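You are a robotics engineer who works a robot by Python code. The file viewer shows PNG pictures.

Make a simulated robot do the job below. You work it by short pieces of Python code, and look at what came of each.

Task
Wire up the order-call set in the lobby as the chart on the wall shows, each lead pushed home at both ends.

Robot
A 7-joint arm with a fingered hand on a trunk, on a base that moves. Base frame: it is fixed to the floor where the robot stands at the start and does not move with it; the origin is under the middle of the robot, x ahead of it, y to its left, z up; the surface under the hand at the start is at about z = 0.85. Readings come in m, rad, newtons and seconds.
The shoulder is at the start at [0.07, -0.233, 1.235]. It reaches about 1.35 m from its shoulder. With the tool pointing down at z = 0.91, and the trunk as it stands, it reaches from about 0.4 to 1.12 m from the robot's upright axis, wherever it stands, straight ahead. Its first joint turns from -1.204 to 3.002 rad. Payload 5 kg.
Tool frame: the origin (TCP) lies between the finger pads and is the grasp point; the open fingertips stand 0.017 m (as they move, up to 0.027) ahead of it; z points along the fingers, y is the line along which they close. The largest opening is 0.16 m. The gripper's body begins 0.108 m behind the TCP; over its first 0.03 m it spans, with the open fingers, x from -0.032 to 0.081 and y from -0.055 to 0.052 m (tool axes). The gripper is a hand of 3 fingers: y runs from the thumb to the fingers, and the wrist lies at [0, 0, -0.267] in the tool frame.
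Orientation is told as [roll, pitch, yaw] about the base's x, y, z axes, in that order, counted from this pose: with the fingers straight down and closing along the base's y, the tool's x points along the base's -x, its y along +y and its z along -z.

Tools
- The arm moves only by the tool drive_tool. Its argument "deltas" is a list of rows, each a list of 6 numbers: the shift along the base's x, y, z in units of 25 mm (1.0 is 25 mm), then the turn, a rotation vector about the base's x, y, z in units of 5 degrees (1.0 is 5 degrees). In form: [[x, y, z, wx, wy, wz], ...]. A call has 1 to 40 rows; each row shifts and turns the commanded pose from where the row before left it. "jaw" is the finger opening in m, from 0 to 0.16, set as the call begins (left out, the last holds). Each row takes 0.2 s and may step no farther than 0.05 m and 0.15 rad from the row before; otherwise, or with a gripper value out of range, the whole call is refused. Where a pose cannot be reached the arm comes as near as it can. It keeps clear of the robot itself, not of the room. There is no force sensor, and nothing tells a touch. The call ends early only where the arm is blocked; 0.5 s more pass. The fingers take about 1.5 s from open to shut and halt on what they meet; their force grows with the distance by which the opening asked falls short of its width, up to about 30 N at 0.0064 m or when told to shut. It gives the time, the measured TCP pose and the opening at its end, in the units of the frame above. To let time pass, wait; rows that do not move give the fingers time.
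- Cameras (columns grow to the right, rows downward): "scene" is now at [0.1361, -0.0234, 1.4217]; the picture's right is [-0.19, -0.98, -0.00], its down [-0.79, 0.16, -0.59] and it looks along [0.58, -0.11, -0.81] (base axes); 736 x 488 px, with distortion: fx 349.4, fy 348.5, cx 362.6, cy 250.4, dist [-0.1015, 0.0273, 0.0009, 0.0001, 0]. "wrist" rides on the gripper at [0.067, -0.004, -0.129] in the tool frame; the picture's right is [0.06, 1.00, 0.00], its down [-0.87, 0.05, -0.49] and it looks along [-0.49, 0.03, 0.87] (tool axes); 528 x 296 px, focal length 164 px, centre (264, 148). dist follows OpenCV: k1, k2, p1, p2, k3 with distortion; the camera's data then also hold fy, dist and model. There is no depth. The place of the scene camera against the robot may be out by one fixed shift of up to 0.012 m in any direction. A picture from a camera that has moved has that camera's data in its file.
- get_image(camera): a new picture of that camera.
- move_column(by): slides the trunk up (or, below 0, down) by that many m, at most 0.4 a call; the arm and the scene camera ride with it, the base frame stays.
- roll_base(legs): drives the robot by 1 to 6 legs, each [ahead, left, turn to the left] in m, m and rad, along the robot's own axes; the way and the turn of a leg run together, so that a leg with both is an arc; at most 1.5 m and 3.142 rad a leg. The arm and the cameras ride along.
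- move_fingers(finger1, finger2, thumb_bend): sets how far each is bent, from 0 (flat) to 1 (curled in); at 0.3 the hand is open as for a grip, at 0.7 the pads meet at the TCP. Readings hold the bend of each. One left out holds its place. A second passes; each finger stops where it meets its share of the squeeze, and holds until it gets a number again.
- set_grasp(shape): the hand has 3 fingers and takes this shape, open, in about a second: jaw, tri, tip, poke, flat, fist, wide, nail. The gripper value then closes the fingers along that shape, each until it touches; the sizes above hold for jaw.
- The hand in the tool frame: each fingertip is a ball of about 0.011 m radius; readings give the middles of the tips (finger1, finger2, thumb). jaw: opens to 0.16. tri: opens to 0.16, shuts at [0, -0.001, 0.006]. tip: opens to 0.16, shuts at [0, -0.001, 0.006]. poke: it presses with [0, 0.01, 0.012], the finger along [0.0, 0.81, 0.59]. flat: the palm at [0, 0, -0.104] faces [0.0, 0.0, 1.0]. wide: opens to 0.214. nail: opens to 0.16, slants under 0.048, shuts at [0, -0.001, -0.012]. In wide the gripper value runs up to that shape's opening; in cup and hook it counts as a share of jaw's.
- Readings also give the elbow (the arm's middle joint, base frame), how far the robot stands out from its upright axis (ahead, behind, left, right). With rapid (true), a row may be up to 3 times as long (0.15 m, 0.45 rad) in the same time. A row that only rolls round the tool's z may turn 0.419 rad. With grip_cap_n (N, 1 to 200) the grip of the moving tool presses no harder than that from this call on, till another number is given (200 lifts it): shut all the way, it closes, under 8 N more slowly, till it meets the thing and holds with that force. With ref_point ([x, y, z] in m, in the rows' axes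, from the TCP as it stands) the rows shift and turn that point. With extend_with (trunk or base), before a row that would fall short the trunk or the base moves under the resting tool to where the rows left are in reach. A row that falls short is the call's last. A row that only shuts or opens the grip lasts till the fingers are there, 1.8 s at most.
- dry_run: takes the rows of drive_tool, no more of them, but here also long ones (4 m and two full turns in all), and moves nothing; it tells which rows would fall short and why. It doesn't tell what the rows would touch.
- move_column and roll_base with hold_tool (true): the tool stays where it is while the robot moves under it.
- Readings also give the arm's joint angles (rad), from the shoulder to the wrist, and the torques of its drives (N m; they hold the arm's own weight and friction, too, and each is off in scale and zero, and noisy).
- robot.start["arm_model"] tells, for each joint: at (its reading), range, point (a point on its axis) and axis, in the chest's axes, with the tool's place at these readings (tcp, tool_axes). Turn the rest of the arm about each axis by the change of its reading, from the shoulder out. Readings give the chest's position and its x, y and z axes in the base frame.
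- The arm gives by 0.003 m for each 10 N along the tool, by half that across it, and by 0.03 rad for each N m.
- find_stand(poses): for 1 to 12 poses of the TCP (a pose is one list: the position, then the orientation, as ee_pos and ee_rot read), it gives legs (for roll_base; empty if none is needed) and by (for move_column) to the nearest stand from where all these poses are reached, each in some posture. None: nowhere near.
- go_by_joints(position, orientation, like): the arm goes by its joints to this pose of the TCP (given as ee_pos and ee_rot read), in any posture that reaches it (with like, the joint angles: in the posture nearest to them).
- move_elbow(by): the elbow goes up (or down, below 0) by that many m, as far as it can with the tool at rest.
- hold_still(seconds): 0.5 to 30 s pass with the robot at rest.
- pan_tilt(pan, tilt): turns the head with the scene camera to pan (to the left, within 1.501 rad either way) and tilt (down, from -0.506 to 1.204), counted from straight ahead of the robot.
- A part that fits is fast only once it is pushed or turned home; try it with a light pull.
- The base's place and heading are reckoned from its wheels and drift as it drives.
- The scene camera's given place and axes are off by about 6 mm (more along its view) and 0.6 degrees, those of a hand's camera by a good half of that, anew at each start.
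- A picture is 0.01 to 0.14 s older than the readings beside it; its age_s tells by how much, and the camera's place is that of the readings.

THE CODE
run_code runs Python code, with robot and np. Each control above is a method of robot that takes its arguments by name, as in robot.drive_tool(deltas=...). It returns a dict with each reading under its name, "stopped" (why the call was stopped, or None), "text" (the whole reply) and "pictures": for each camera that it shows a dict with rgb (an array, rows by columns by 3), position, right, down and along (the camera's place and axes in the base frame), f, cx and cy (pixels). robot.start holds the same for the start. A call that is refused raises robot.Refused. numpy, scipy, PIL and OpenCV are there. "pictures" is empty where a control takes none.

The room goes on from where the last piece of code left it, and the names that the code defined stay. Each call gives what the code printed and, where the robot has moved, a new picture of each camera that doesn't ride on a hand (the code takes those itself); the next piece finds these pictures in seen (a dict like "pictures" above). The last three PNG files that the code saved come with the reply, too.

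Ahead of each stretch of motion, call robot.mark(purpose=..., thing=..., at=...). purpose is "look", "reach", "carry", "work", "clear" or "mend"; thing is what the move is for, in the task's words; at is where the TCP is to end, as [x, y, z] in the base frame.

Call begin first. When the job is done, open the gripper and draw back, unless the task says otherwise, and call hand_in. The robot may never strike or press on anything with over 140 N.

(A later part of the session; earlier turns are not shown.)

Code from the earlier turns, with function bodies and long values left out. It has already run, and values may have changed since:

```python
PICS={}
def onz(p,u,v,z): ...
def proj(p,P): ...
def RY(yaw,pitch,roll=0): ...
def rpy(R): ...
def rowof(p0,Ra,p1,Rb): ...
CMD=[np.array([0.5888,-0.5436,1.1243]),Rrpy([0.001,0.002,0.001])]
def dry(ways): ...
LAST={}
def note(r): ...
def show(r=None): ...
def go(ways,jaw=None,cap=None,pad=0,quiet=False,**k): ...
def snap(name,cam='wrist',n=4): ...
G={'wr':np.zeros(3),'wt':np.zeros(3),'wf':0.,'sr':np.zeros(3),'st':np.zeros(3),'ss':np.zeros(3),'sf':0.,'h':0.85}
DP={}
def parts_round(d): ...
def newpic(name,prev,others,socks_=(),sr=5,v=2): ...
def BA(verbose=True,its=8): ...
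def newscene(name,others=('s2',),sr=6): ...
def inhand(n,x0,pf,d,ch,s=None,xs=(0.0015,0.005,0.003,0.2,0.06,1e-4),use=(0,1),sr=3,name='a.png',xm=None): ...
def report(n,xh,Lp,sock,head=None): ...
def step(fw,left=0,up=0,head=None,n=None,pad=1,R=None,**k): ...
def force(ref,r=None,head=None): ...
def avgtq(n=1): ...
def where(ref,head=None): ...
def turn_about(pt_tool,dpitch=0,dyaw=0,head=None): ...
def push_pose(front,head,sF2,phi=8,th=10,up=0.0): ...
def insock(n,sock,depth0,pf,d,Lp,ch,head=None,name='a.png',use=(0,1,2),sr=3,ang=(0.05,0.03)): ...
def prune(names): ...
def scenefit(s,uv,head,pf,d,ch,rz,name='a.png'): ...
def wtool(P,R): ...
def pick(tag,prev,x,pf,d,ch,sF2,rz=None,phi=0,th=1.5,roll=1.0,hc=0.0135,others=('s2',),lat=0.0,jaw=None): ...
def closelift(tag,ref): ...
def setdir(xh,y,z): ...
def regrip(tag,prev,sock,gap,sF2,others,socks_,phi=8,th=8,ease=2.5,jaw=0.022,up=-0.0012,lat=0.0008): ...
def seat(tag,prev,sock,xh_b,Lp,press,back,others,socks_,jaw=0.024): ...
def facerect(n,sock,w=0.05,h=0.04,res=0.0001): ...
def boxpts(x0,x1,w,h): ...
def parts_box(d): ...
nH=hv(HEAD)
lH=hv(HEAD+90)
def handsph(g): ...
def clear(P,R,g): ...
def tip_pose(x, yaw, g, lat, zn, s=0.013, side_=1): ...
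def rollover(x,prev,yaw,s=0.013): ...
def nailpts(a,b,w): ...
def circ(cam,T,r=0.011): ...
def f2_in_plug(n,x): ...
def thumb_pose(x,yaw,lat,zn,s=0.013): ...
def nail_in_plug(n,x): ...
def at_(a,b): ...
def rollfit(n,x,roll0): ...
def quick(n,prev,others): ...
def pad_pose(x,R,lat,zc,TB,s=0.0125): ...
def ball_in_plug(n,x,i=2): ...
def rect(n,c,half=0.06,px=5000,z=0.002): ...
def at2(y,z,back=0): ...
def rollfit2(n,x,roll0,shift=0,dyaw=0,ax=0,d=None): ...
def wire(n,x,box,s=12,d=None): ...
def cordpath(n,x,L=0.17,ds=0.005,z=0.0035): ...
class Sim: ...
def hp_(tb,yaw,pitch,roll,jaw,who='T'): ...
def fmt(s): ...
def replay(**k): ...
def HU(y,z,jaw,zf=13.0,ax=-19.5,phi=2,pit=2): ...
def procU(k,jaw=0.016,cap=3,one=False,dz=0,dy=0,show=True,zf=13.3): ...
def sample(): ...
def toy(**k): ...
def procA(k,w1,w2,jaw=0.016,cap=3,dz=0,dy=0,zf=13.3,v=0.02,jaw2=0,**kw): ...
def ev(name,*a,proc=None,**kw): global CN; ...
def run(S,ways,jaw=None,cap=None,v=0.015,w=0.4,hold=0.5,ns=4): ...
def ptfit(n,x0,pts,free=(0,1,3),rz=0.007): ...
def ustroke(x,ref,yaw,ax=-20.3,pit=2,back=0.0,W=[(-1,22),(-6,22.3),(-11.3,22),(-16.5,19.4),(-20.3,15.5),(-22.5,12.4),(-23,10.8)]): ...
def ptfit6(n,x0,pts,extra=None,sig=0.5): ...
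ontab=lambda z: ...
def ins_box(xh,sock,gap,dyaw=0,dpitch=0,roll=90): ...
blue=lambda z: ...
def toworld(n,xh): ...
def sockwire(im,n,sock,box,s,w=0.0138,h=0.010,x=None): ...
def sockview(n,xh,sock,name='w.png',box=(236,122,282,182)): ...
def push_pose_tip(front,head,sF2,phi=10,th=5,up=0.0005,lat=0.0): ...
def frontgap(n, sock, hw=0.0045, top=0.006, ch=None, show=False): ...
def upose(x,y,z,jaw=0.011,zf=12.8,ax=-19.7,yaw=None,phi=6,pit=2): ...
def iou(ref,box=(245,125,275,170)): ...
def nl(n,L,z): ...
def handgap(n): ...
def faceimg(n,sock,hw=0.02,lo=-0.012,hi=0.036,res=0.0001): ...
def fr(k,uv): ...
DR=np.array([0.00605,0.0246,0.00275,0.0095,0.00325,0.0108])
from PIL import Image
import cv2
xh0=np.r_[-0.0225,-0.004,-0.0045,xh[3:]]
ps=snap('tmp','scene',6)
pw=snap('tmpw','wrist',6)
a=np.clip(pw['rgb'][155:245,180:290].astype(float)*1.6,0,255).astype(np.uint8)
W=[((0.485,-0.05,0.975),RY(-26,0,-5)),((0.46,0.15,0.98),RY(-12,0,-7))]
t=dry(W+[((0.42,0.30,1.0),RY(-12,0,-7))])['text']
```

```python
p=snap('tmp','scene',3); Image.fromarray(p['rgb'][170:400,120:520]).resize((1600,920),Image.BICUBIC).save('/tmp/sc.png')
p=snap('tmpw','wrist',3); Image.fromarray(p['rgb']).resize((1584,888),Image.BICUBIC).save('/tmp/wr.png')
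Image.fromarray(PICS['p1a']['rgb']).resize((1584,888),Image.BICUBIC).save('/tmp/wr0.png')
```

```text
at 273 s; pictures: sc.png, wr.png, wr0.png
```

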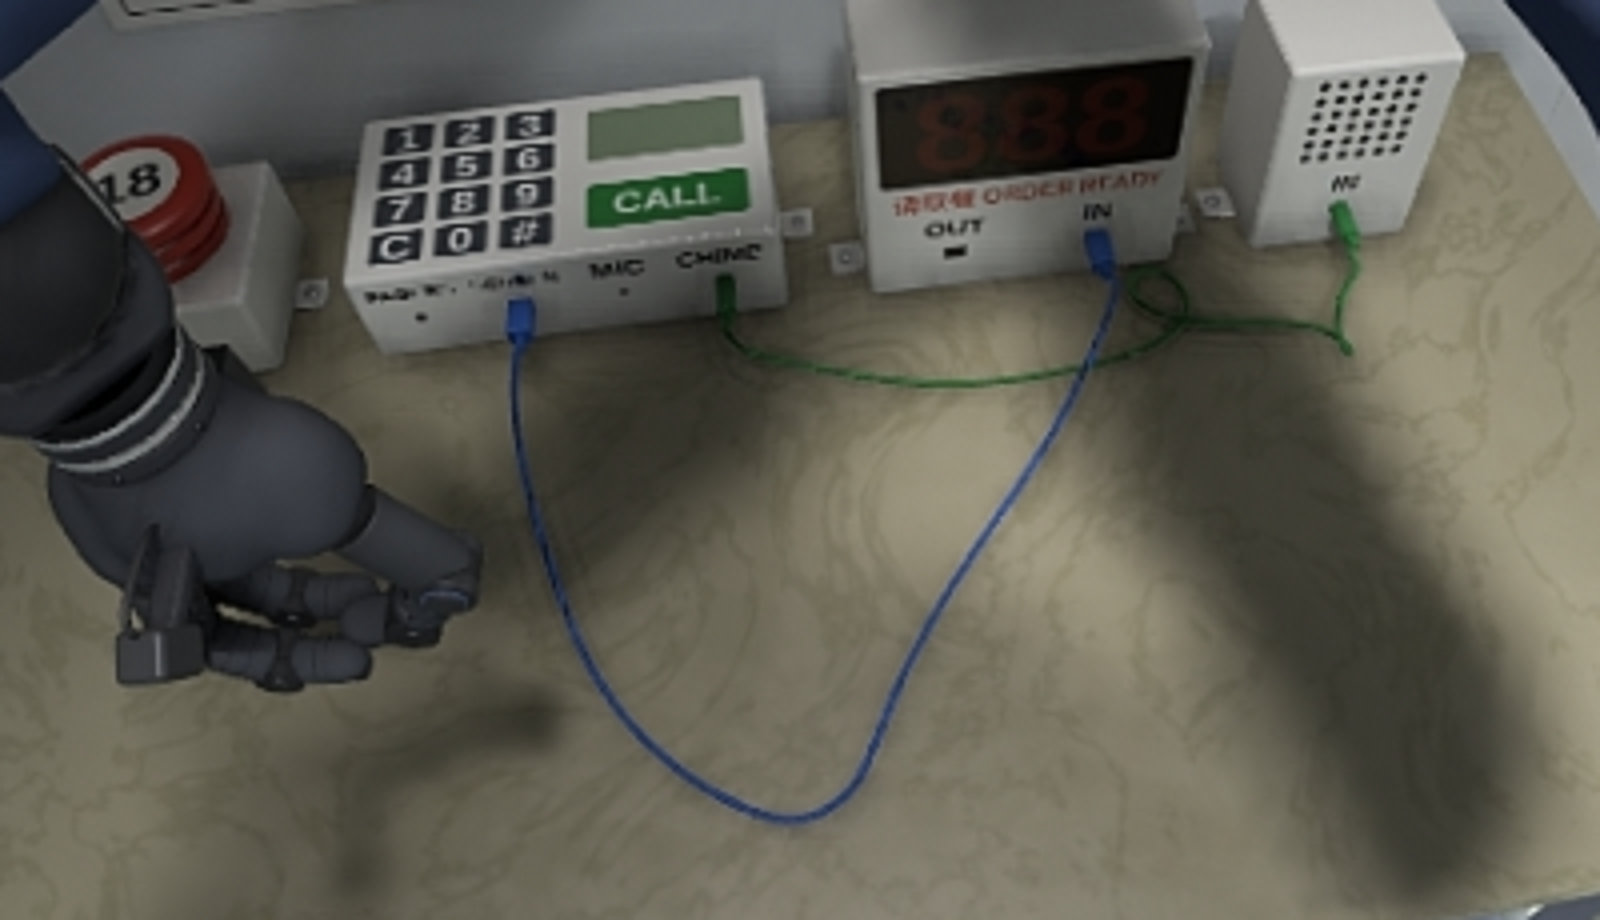

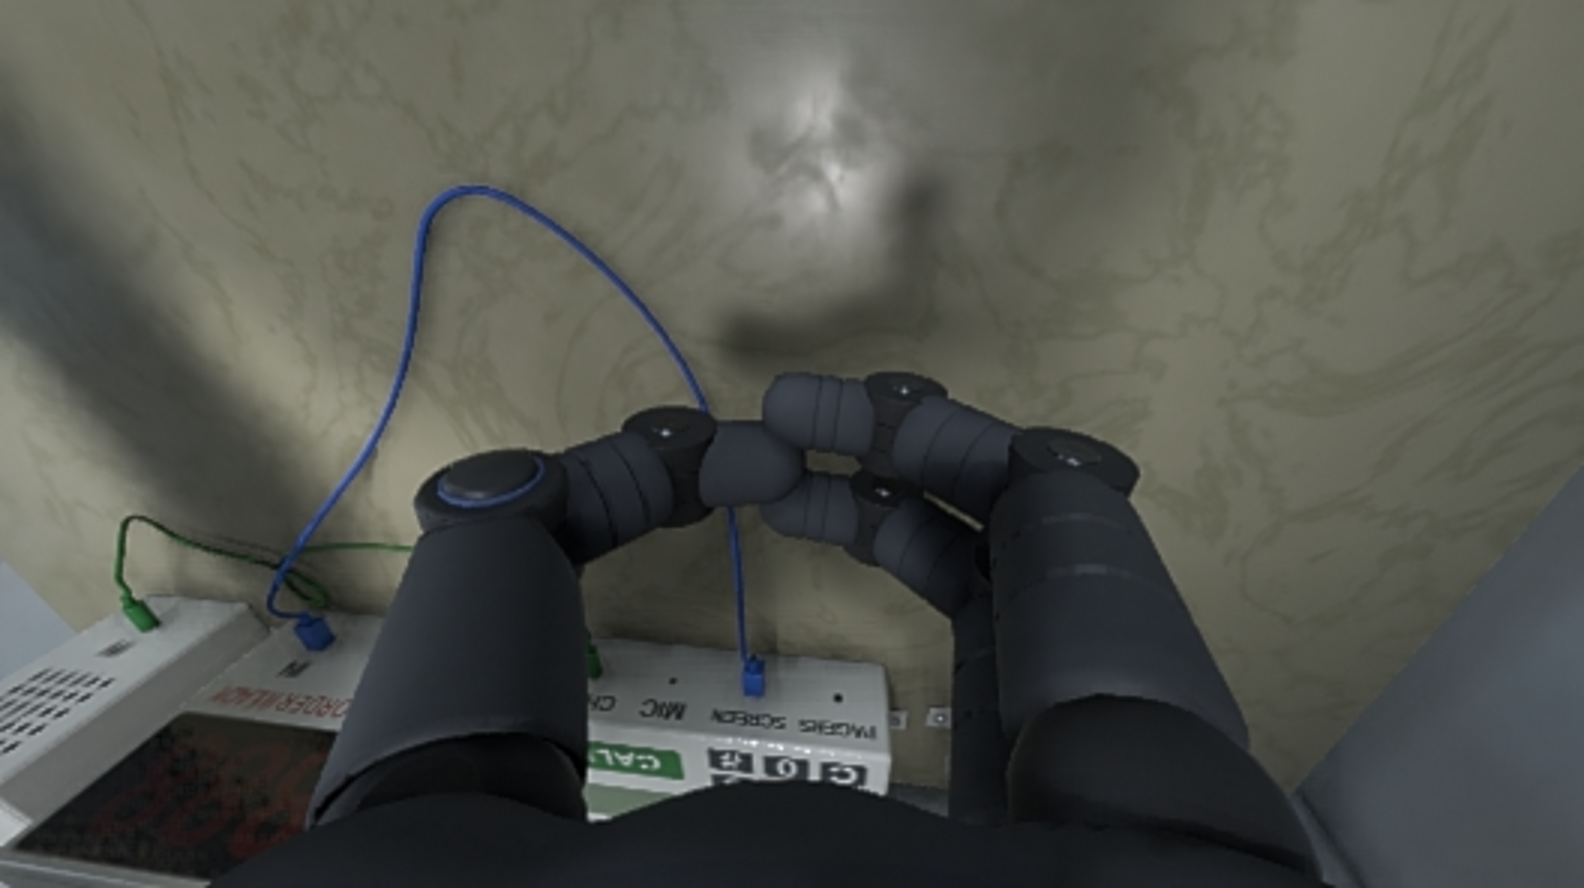

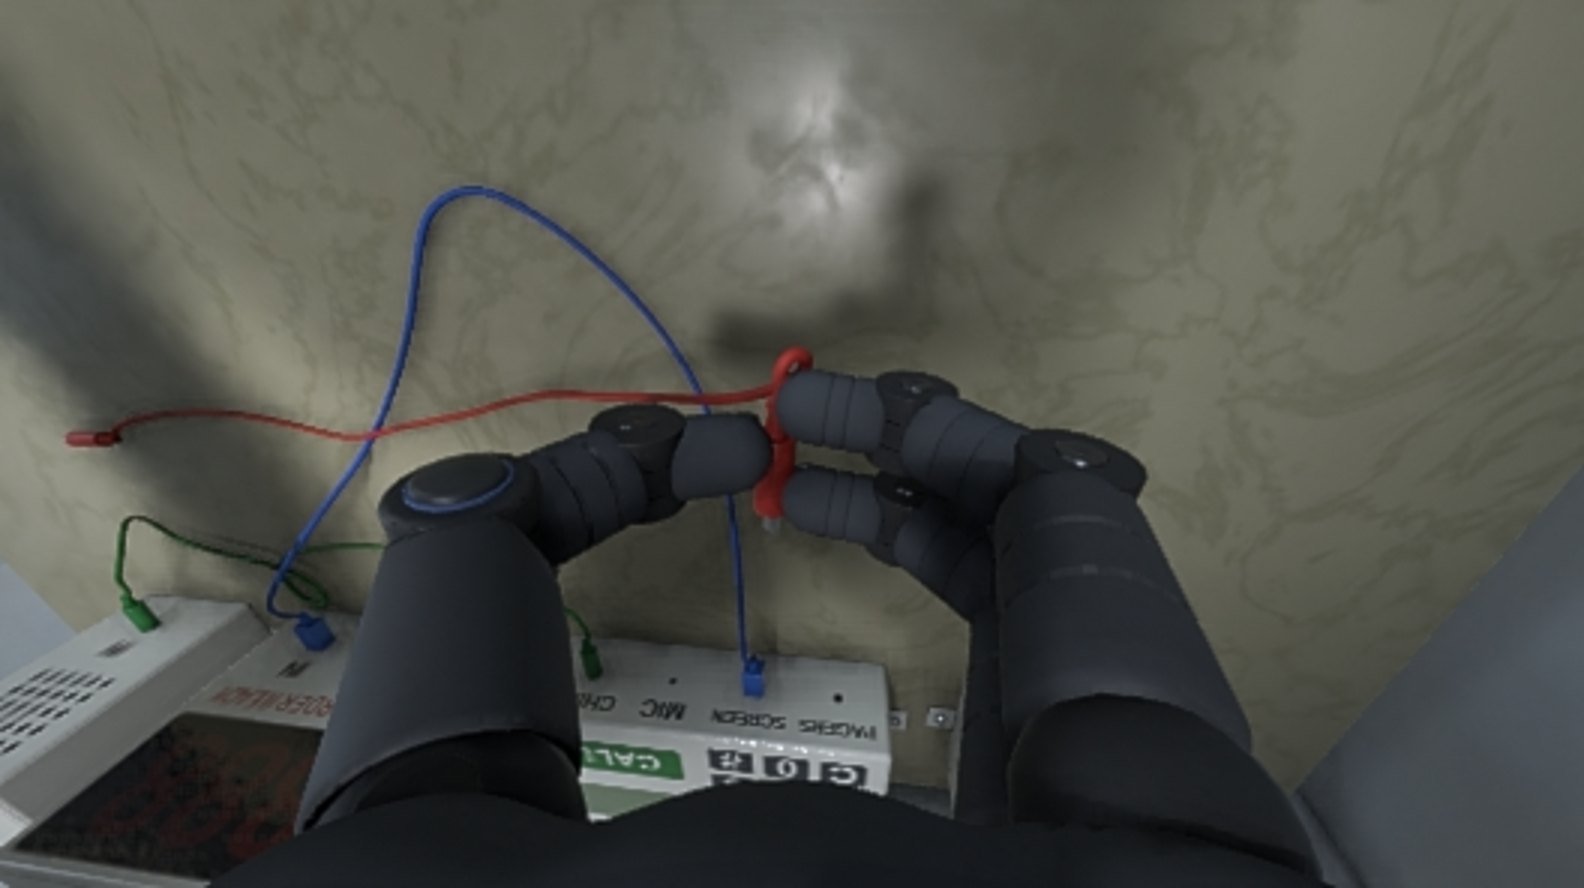

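```python
p=snap('tmp','scene',3); Image.fromarray(p['rgb']).resize((1472,976),Image.BICUBIC).save('/tmp/sc.png')
Image.fromarray(PICS['s22']['rgb']).resize((1472,976),Image.BICUBIC).save('/tmp/sc0.png')
print({k:LAST[k] for k in LAST if k not in('pictures','text')})
```

```text
{'stopped': None, 'clock': 261.5, 'ee_pos': [0.4595, 0.1497, 0.9814], 'ee_rot': [-0.119, 0.006, -0.212], 'finger_gap': 0.0001, 'shape': 'nail', 'bend': [0.75, 0.74, 0.6], 'fingertips': [[0.0149, 0.0068, -0.0109], [-0.0144, 0.01, -0.0107], [-0.0002, -0.0147, -0.0119]], 'joint angles': [1.883, -0.045, -1.885, 2.114, -1.22, 0.188, 2.33], 'joint torques': [40.91, 5.92, 14.86, -4.6, -0.12, 0.66, 0.25], 'elbow': [0.6061, -0.1709, 1.517], "joints allow a turn about the tool's z of": [0.698, -5.411], 'trunk travel left (down, up)': [-0.745, 0.195], 'robot x, y, heading': [-0.0009, -0.003, 0.001], 'stands out': [0.707, 0.28, 0.28, 0.307], 'chest position': [0.0054, -0.0015, 1.3542], 'chest axes': [[1.0, 0.0001, -0.0043], [-0.0001, 1.0, 0.0011], [0.0043, -0.0011, 1.0]], 'head pan, tilt': [-0.3, 0.902]}
at 275 s; pictures: sc.png, sc0.png
```

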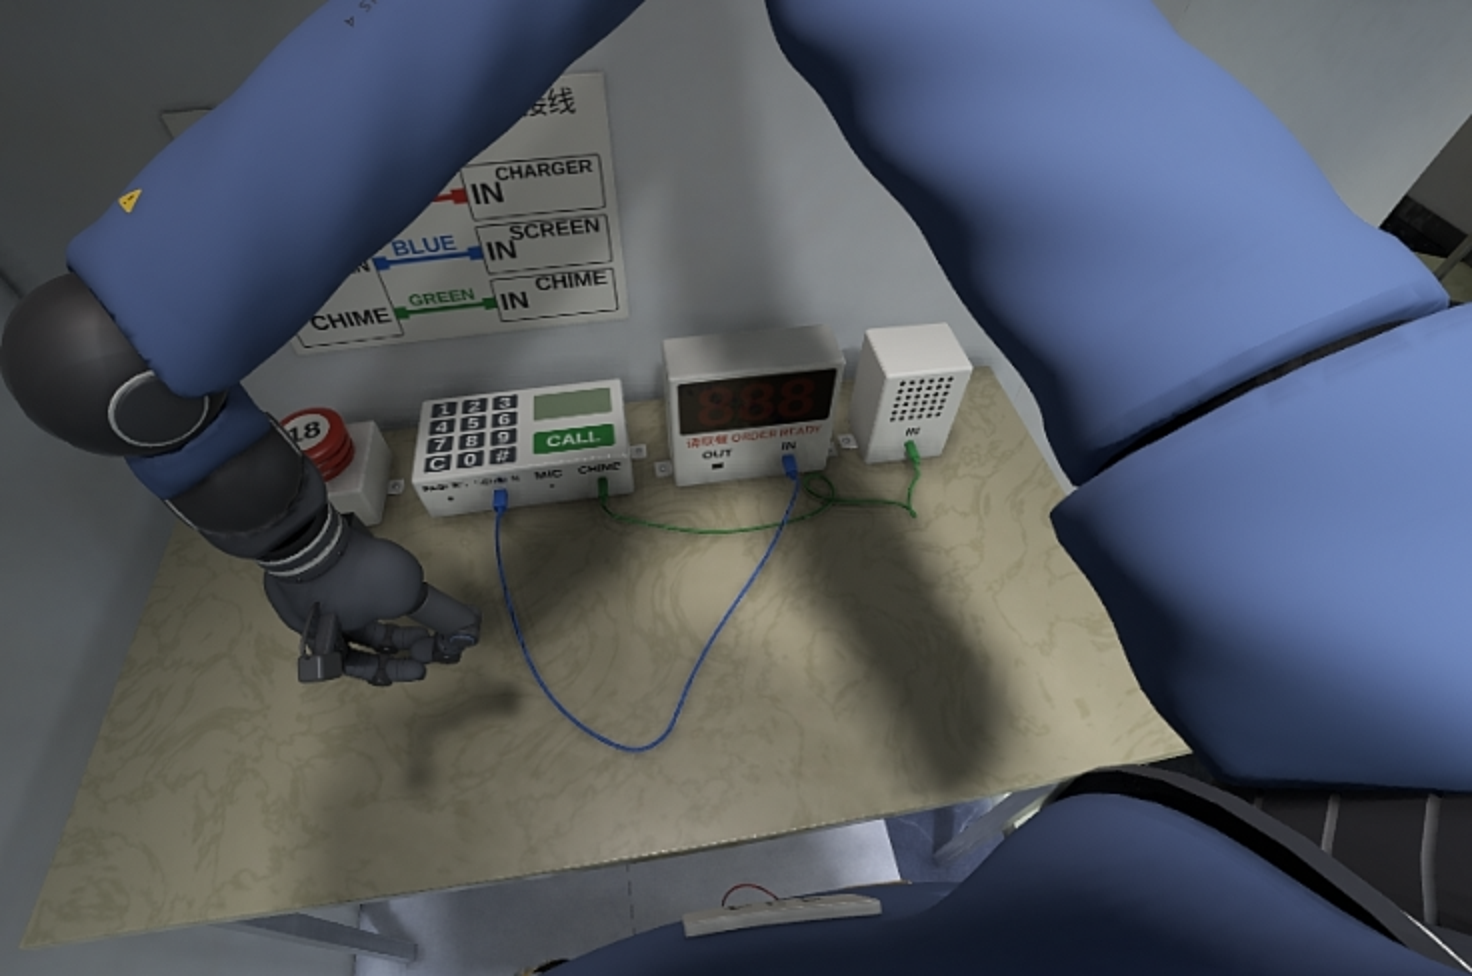

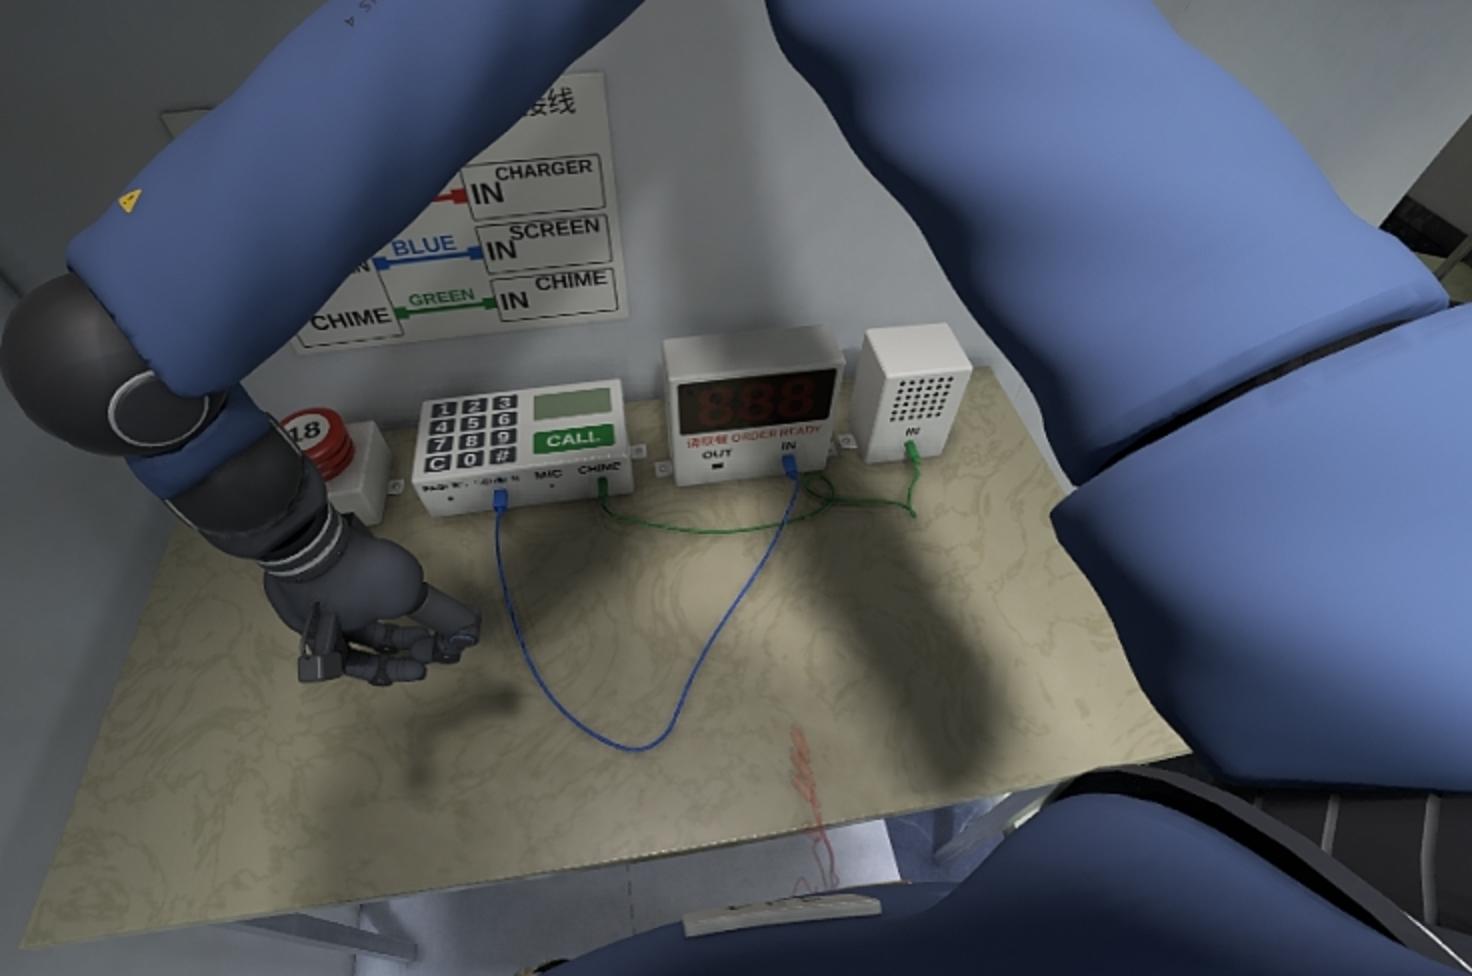

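```python
robot.mark(purpose='mend',thing='red lead (fell off the table): find it',at=[0.46,0.15,0.98])
r=note(robot.pan_tilt(pan=0.0,tilt=1.2)); show(r)
p=snap('f0','scene',3); Image.fromarray(p['rgb']).resize((1472,976),Image.BICUBIC).save('/tmp/sc.png')
print(p['position'],p['along'],PICS['tmp']['position'])
```

```text
t 276.0 stop None pos [0.4595, 0.1496, 0.9815] rot° [ -6.82   0.34 -12.15] gap 0.0001 
 q [1.883, -0.044, -1.885, 2.114, -1.22, 0.187, 2.33] tq [40.86, 6.23, 14.38, -5.14, -0.16, 0.59, 0.31] 
 tips [[0.0153, 0.0031, -0.0145], [-0.0145, 0.003, -0.0129], [0.0002, -0.0057, -0.0166]] err mm [-0.5 -0.4  1.5] chest [0.0054, -0.0014, 1.3542]
[ 0.1191 -0.0017  1.5232] [ 0.36    0.0001 -0.933 ] [ 0.1393 -0.0272  1.5454]
at 276 s; pictures: scene, sc.png
```

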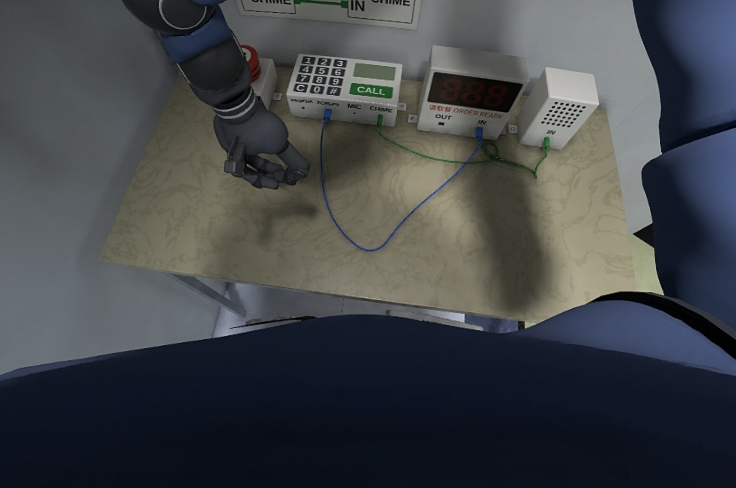

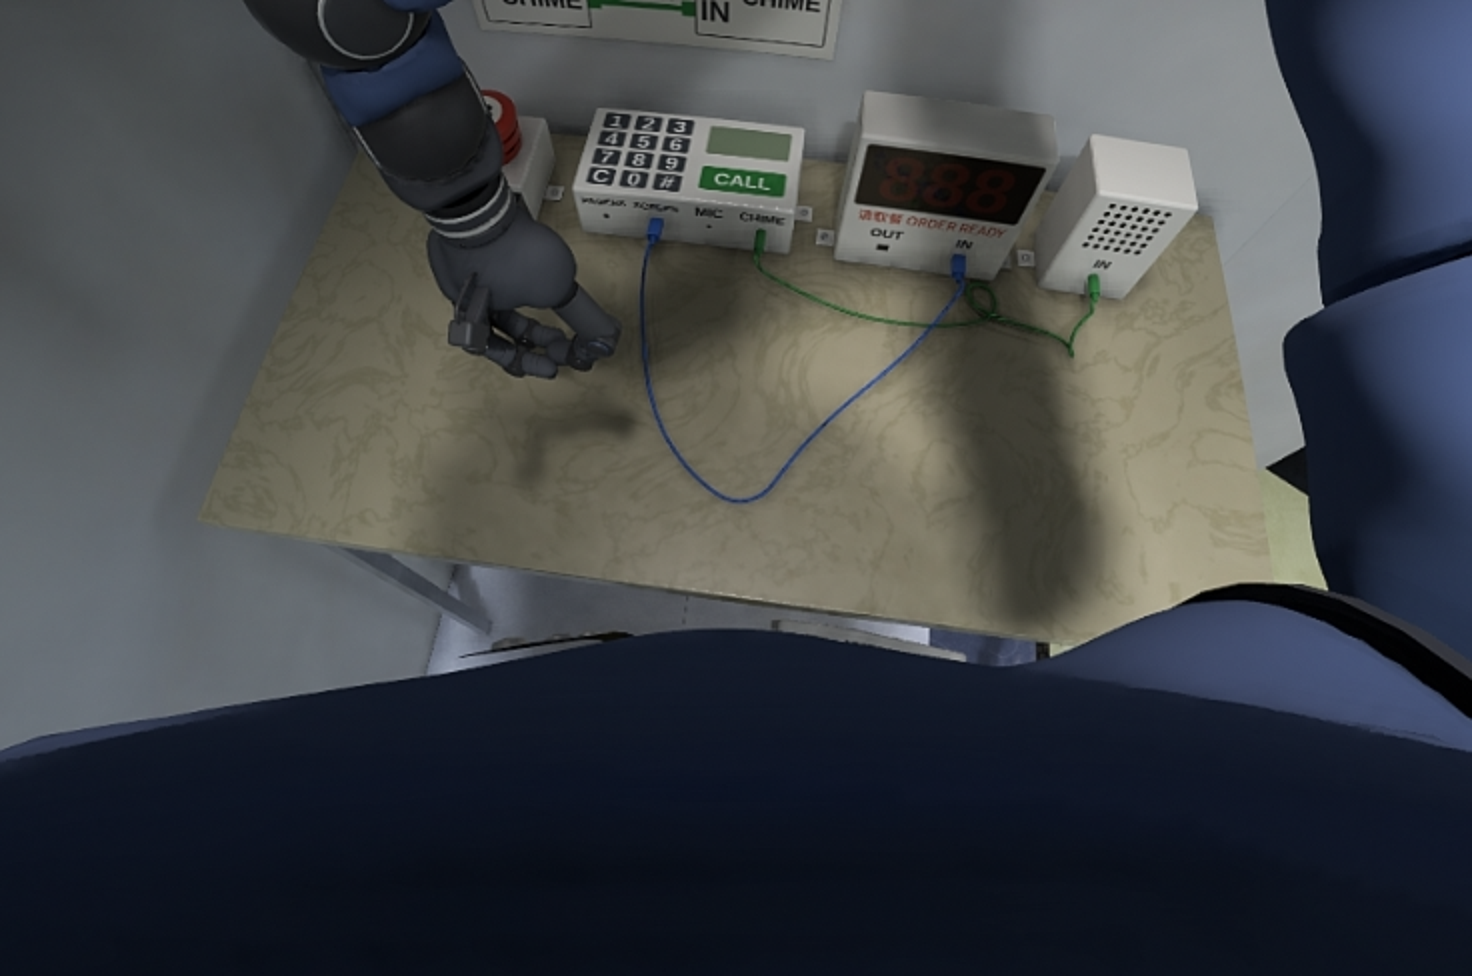

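```python
p=PICS['f0']; h=G['h']
for uv in [(100,260),(368,301),(520,320)]: q=onz(p,*uv,h); print('edge',q, q@nH,q@lH)
for uv in [(228,286),(214,335),(465,316),(343,305),(245,316)]: print('floor',uv,onz(p,*uv,0))
p=PICS['tmp']
for uv in [(363,451),(371,442),(388,449)]: print('red',onz(p,*uv,0),onz(p,*uv,0.3))
for uv in [(443,410),(450,440),(178,460),(178,485),(315,440),(207,478),(468,430)]: print('white',uv,onz(p,*uv,0))
Image.fromarray(np.clip(p['rgb'][380:488,150:560]*1.3,0,255).astype(np.uint8)).resize((1640,432),Image.BICUBIC).save('/tmp/a.png')
print([ (k,PICS[k]['position'].round(2).tolist()) for k in PICS if k.startswith('s')][:8])
print(robot.start['text'])
```

```text
edge [0.3588 0.5662 0.8492] 0.2797325670553546 0.6091878809821938
edge [ 0.2725 -0.012   0.8492] 0.27163523881999524 0.02464680626530354
edge [ 0.2318 -0.3101  0.8492] 0.27121061616401027 -0.27622991726847956
floor (228, 286) [0.534  0.6136 0.    ]
floor (214, 335) [ 0.3118  0.6485 -0.    ]
floor (465, 316) [ 0.3954 -0.4517  0.    ]
floor (343, 305) [0.4479 0.0856 0.    ]
floor (245, 316) [0.397  0.5188 0.    ]
red [ 0.3299 -0.0884  0.    ] [ 0.2929 -0.0765  0.3   ]
red [ 0.3522 -0.1289  0.    ] [ 0.3108 -0.1092  0.3   ]
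red [ 0.3072 -0.1853  0.    ] [ 0.2746 -0.1546  0.3   ]
white (443, 410) [ 0.378  -0.4564  0.    ]
white (450, 440) [ 0.2611 -0.4348  0.    ]
white (178, 460) [0.5002 0.6291 0.    ]
white (178, 485) [0.4105 0.6309 0.    ]
white (315, 440) [0.4249 0.0844 0.    ]
white (207, 478) [0.4053 0.5191 0.    ]
white (468, 430) [ 0.2723 -0.5216  0.    ]
[('s0', [0.14, -0.02, 1.42]), ('s1', [0.16, 0.0, 1.46]), ('s2', [0.14, -0.04, 1.43]), ('s3', [0.09, -0.11, 1.47]), ('s4', [0.14, -0.03, 1.43]), ('s5', [0.14, -0.03, 1.42]), ('s6', [0.14, -0.03, 1.42]), ('s7', [0.14, -0.03, 1.42])]
clock: 0.0
ee_pos: [0.5886, -0.5435, 1.1242]
ee_rot: [0.001, 0.002, 0.001]
finger_gap: 0.1598
shape: jaw
bend: [0.3, 0.3, 0.3]
fingertips: [[0.0149, 0.0897, 0.0069], [-0.0148, 0.0904, 0.0069], [-0.0002, -0.0925, 0.0056]]
joint angles: [-0.171, 2.332, 0.11, 2.028, -1.091, 0.602, 0.721]
joint torques: [22.73, 33.59, 12.74, -13.01, 0.13, 0.61, 0.14]
elbow: [0.1724, -0.6398, 1.6128]
trunk travel left (down, up): [-0.625, 0.315]
robot x, y, heading: [-0.0009, -0.003, 0.001]
stands out: [0.652, 0.28, 0.28, 0.745]
chest position: [0.003, -0.0061, 1.2349]
chest axes: [[1.0, 0.0, -0.0027], [0.0, 1.0, 0.0052], [0.0027, -0.0052, 1.0]]
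head pan, tilt: [-0.192, 0.941]
at 276 s; pictures: a.png
```

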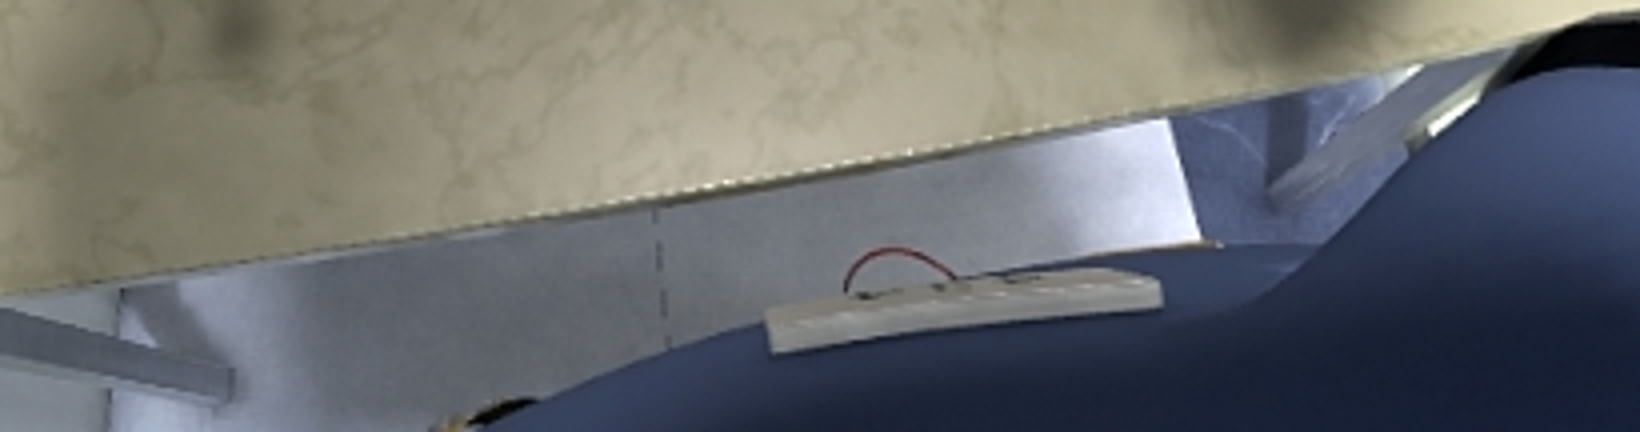

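```python
for P,R in [((0.31,0.15,0.98),RY(-12,-10,0)),((0.29,0.15,0.98),RY(-12,-10,0)),((0.29,0.15,0.98),RY(-25,-15,0)),((0.27,0.15,0.98),RY(-25,-15,0))]:
    print(np.array(P)+R@np.array([0.067,-0.004,-0.129])); dry([(P,R)])
```

```text
[0.2665 0.1551 1.1187]
every row is in reach
fingertips at the last pose, as now bent (base frame): [[0.297, 0.155, 0.997], [0.326, 0.149, 0.991], [0.31, 0.143, 0.997]]
[0.2465 0.1551 1.1187]
every row is in reach
fingertips at the last pose, as now bent (base frame): [[0.277, 0.155, 0.997], [0.306, 0.149, 0.991], [0.29, 0.143, 0.997]]
[0.2599 0.1596 1.1219]
every row is in reach
fingertips at the last pose, as now bent (base frame): [[0.28, 0.157, 0.998], [0.306, 0.145, 0.99], [0.29, 0.142, 0.996]]
[0.2399 0.1596 1.1219]
every row is in reach
fingertips at the last pose, as now bent (base frame): [[0.26, 0.157, 0.998], [0.286, 0.145, 0.99], [0.27, 0.142, 0.996]]
at 279 s; pictures: scene
```

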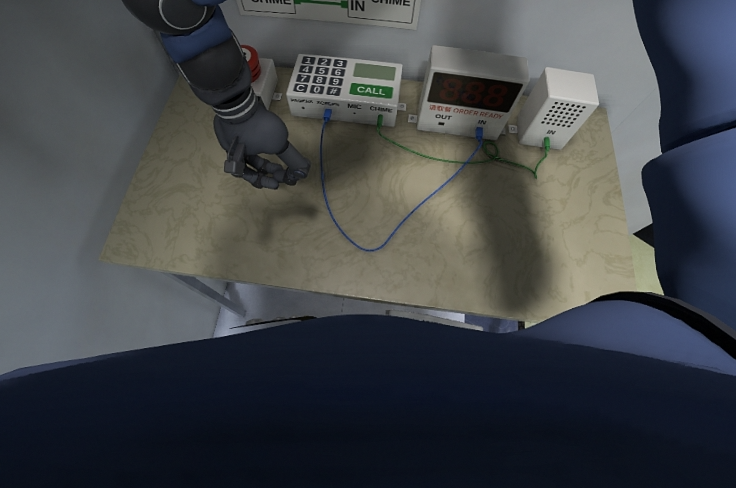

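```python
robot.mark(purpose='mend',thing='red lead (fell off the table): look down over the edge',at=[0.29,0.15,0.98])
r=go([((0.29,0.15,0.98),RY(-12,-12,0))],jaw=0.09,v=0.03,pad=1)
p=snap('f1','wrist',4); Image.fromarray(np.clip(p['rgb']*1.2,0,255).astype(np.uint8)).resize((1584,888),Image.BICUBIC).save('/tmp/wr.png')
```

```text
t 281.3 stop None pos [0.2901, 0.1481, 0.9803] rot° [  0.17  12.2  -12.2 ] gap 0.0894 
 q [1.772, -0.03, -1.784, 2.37, -1.096, 0.096, 2.595] tq [37.01, 3.52, 14.18, -3.36, 0.83, 0.59, 0.28] 
 tips [[0.0156, 0.0554, 0.007], [-0.0151, 0.0549, 0.0056], [-0.0007, -0.0566, 0.0047]] err mm [ 0.1 -1.9  0.3] chest [0.0051, -0.0014, 1.3549]
at 281 s; pictures: scene, wr.png
```

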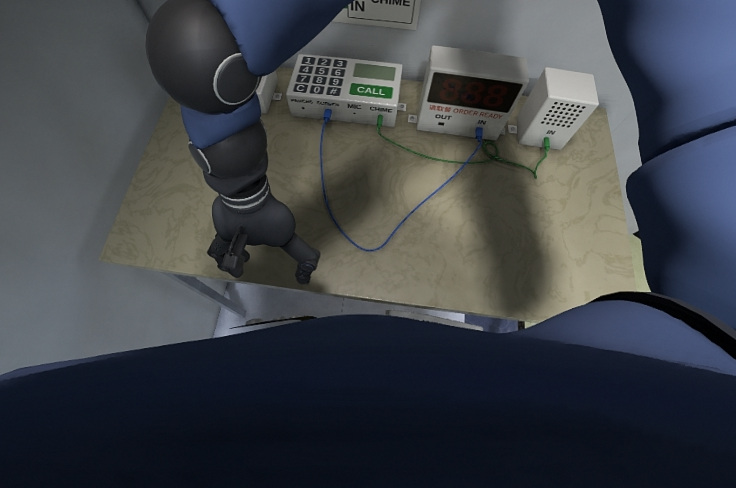

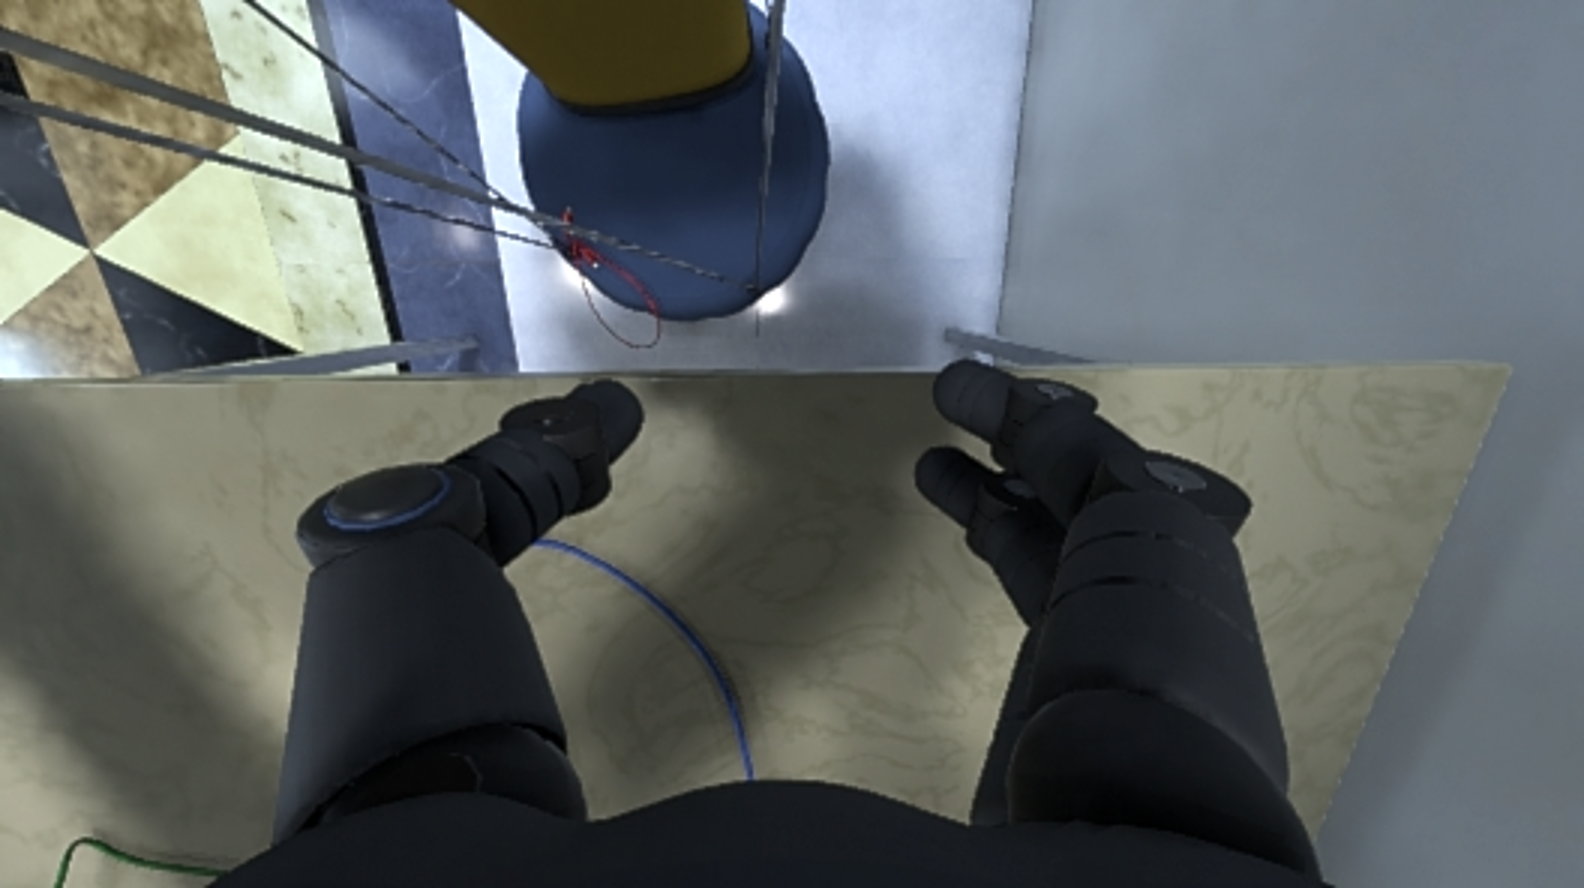

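```python
p=snap('f1','wrist',10)
Image.fromarray(np.clip(p['rgb'][50:130,160:270]*1.6,0,255).astype(np.uint8)).resize((1540,1120),Image.BICUBIC).save('/tmp/wr.png')
print(p['position'])
for z in (0.15,0.2,0.25,0.3,0.35):
    print(z,[np.round(onz(p,*uv,z)[:2],3).tolist() for uv in [(189,72),(194,83),(214,115),(172.5,42),(276,52),(230,106.5)]])
print(robot.start.keys()); print(robot.start['arm_model'])
```

```text
[0.2523 0.1529 1.1194]
0.15 [[0.066, -0.213], [0.123, -0.202], [0.309, -0.135], [-0.083, -0.256], [0.04, 0.264], [0.276, -0.033]]
0.2 [[0.075, -0.194], [0.13, -0.183], [0.306, -0.12], [-0.066, -0.235], [0.051, 0.258], [0.275, -0.024]]
0.25 [[0.085, -0.175], [0.137, -0.165], [0.303, -0.106], [-0.048, -0.214], [0.062, 0.252], [0.274, -0.014]]
0.3 [[0.095, -0.156], [0.143, -0.147], [0.3, -0.091], [-0.031, -0.193], [0.073, 0.247], [0.272, -0.005]]
0.35 [[0.104, -0.137], [0.15, -0.129], [0.297, -0.076], [-0.014, -0.172], [0.084, 0.241], [0.271, 0.005]]
dict_keys(['stopped', 'text', 'clock', 'ee_pos', 'ee_rot', 'finger_gap', 'shape', 'bend', 'fingertips', 'joint angles', 'joint torques', 'elbow', 'trunk travel left (down, up)', 'robot x, y, heading', 'stands out', 'chest position', 'chest axes', 'head pan, tilt', 'pictures', 'arm_model'])
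{'at': [-0.17052, 2.33159, 0.10996, 2.0272, -1.09083, 0.60249, 0.72152], 'range': [[-1.15192, 2.96706], [-0.40143, 2.56563], [-2.56563, 2.56563], [0.03491, 2.51327], [-1.46608, 1.46608], [-2.00713, 2.00713], [-3.00197, 3.00197]], 'point': [[0.0667, -0.1388, 0.0014], [0.0667, -0.2267, 0.0019], [0.0861, -0.3482, 0.1171], [0.1688, -0.6286, 0.3825], [0.5459, -0.4884, 0.2428], [0.5815, -0.5293, 0.1657], [0.5817, -0.5298, 0.1107]], 'axis': [[0.0, -1.0, 0.0052], [-0.986, 0.0009, 0.167], [0.1152, -0.7207, 0.6836], [0.0121, 0.6892, 0.7245], [0.5412, -0.6138, 0.5748], [0.7514, 0.6599, -0.0028], [0.0044, -0.0093, -0.9999]], 'slides': [False, False, False, False, False, False, False], 'tcp': [0.5826, -0.5317, -0.101], 'tool_axes': [[-1.0, 0.0007, -0.0044], [0.0008, 1.0, -0.0093], [0.0044, -0.0093, -0.9999]]}
at 281 s; pictures: wr.png
```

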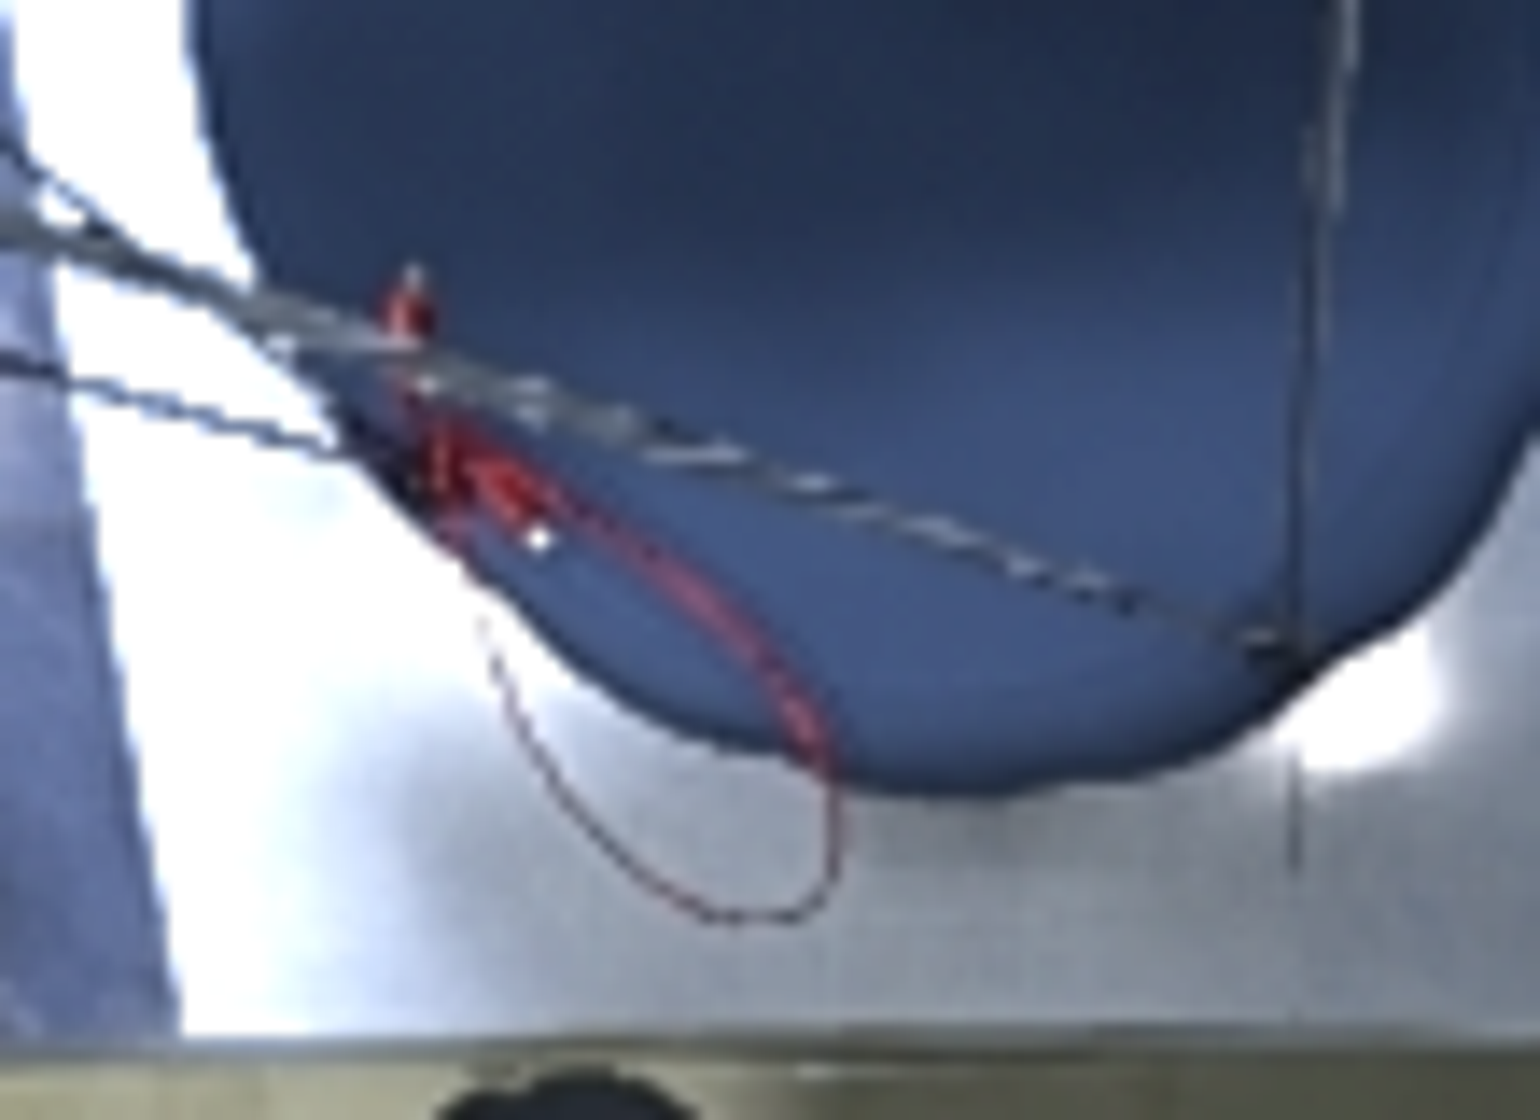

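```python
def dry1(P,R):
    return robot.dry_run(deltas=[rowof(CMD[0],CMD[1],np.array(P,float),R)])['text']
for P,R in [((0.32,-0.11,0.25),RY(0,0,0)),((0.16,-0.14,0.27),RY(0,0,0)),((0.16,-0.14,0.30),RY(0,0,0)),((0.16,-0.14,0.30),RY(-90,0,0)),((0.085,-0.18,0.30),RY(0,0,20))]:
    print(P,np.degrees(rpy(R)).round(0)); print(dry1(P,R)); print()
```

```text
(0.32, -0.11, 0.25) [0. 0. 0.]
every row is in reach
fingertips at the last pose, as now bent (base frame): [[0.304, -0.055, 0.244], [0.334, -0.056, 0.245], [0.319, -0.167, 0.246]]

(0.16, -0.14, 0.27) [0. 0. 0.]
would fall short: row 1 (row 1: the arm would meet the robot's body; short by 0.064 m and 0.017 rad; no clear posture reaches the last pose from here; it does with the base 0.0 m ahead and 0.1 to the left; with extend_with the robot looks for a place from which the rows are in reach)
fingertips at the last pose, as now bent (base frame): [[0.144, -0.085, 0.264], [0.174, -0.086, 0.265], [0.159, -0.197, 0.266]]

(0.16, -0.14, 0.3) [0. 0. 0.]
would fall short: row 1 (row 1: the arm would meet the robot's body; short by 0.03 m and 0.017 rad; no clear posture reaches the last pose from here; it does with the base 0.0 m ahead and 0.1 to the left; it does with the tool turned by [0.524, 0.0, 0.0] rad about the base axes; with extend_with the robot looks for a place from which the rows are in reach)
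fingertips at the last pose, as now bent (base frame): [[0.144, -0.085, 0.294], [0.174, -0.086, 0.295], [0.159, -0.197, 0.296]]

(0.16, -0.14, 0.3) [  0.   0. -90.]
would fall short: row 1 (row 1: the arm would meet the robot's body; short by 0.027 m and 0.052 rad; no clear posture reaches the last pose from here; it does with the base 0.0 m ahead and 0.1 to the left; it does with the tool turned by [0.0, 0.524, 0.0] rad about the base axes; with extend_with the robot looks for a place from which the rows are in reach)
fingertips at the last pose, as now bent (base frame): [[0.214, -0.126, 0.294], [0.214, -0.156, 0.295], [0.102, -0.14, 0.296]]

(0.085, -0.18, 0.3) [20.  0.  0.]
would fall short: row 1 (row 1: the arm would meet the robot's body; short by 0.007 m and 0.0 rad; no clear posture reaches the last pose from here; it does with the base 0.0 m ahead and 0.1 to the left; it does with the tool turned by [0.262, 0.0, 0.0] rad about the base axes; with extend_with the robot looks for a place from which the rows are in reach)
fingertips at the last pose, as now bent (base frame): [[0.069, -0.126, 0.313], [0.099, -0.127, 0.314], [0.084, -0.232, 0.277]]
at 281 s; pictures: scene
```

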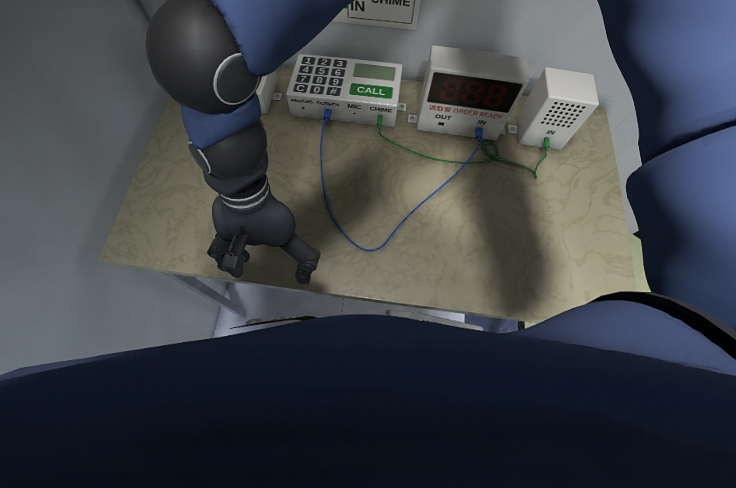

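```python
robot.mark(purpose='mend',thing='red lead (fell off the table): check the floor behind before backing',at=[0.29,0.15,0.98])
r=note(robot.pan_tilt(pan=1.5,tilt=0.85))
p=snap('f2','scene',2)
im=p['rgb'].copy()
for x in np.arange(-1.2,0.01,0.2):
    for y in (0.3,0.5):
        u,v=proj(p,[[x,y,0]])[0]; cv2.circle(im,(int(u),int(v)),2,(255,0,255),-1)
Image.fromarray(im).resize((1472,976),Image.BICUBIC).save('/tmp/sc.png')
```

```text
at 284 s; pictures: scene, sc.png
```

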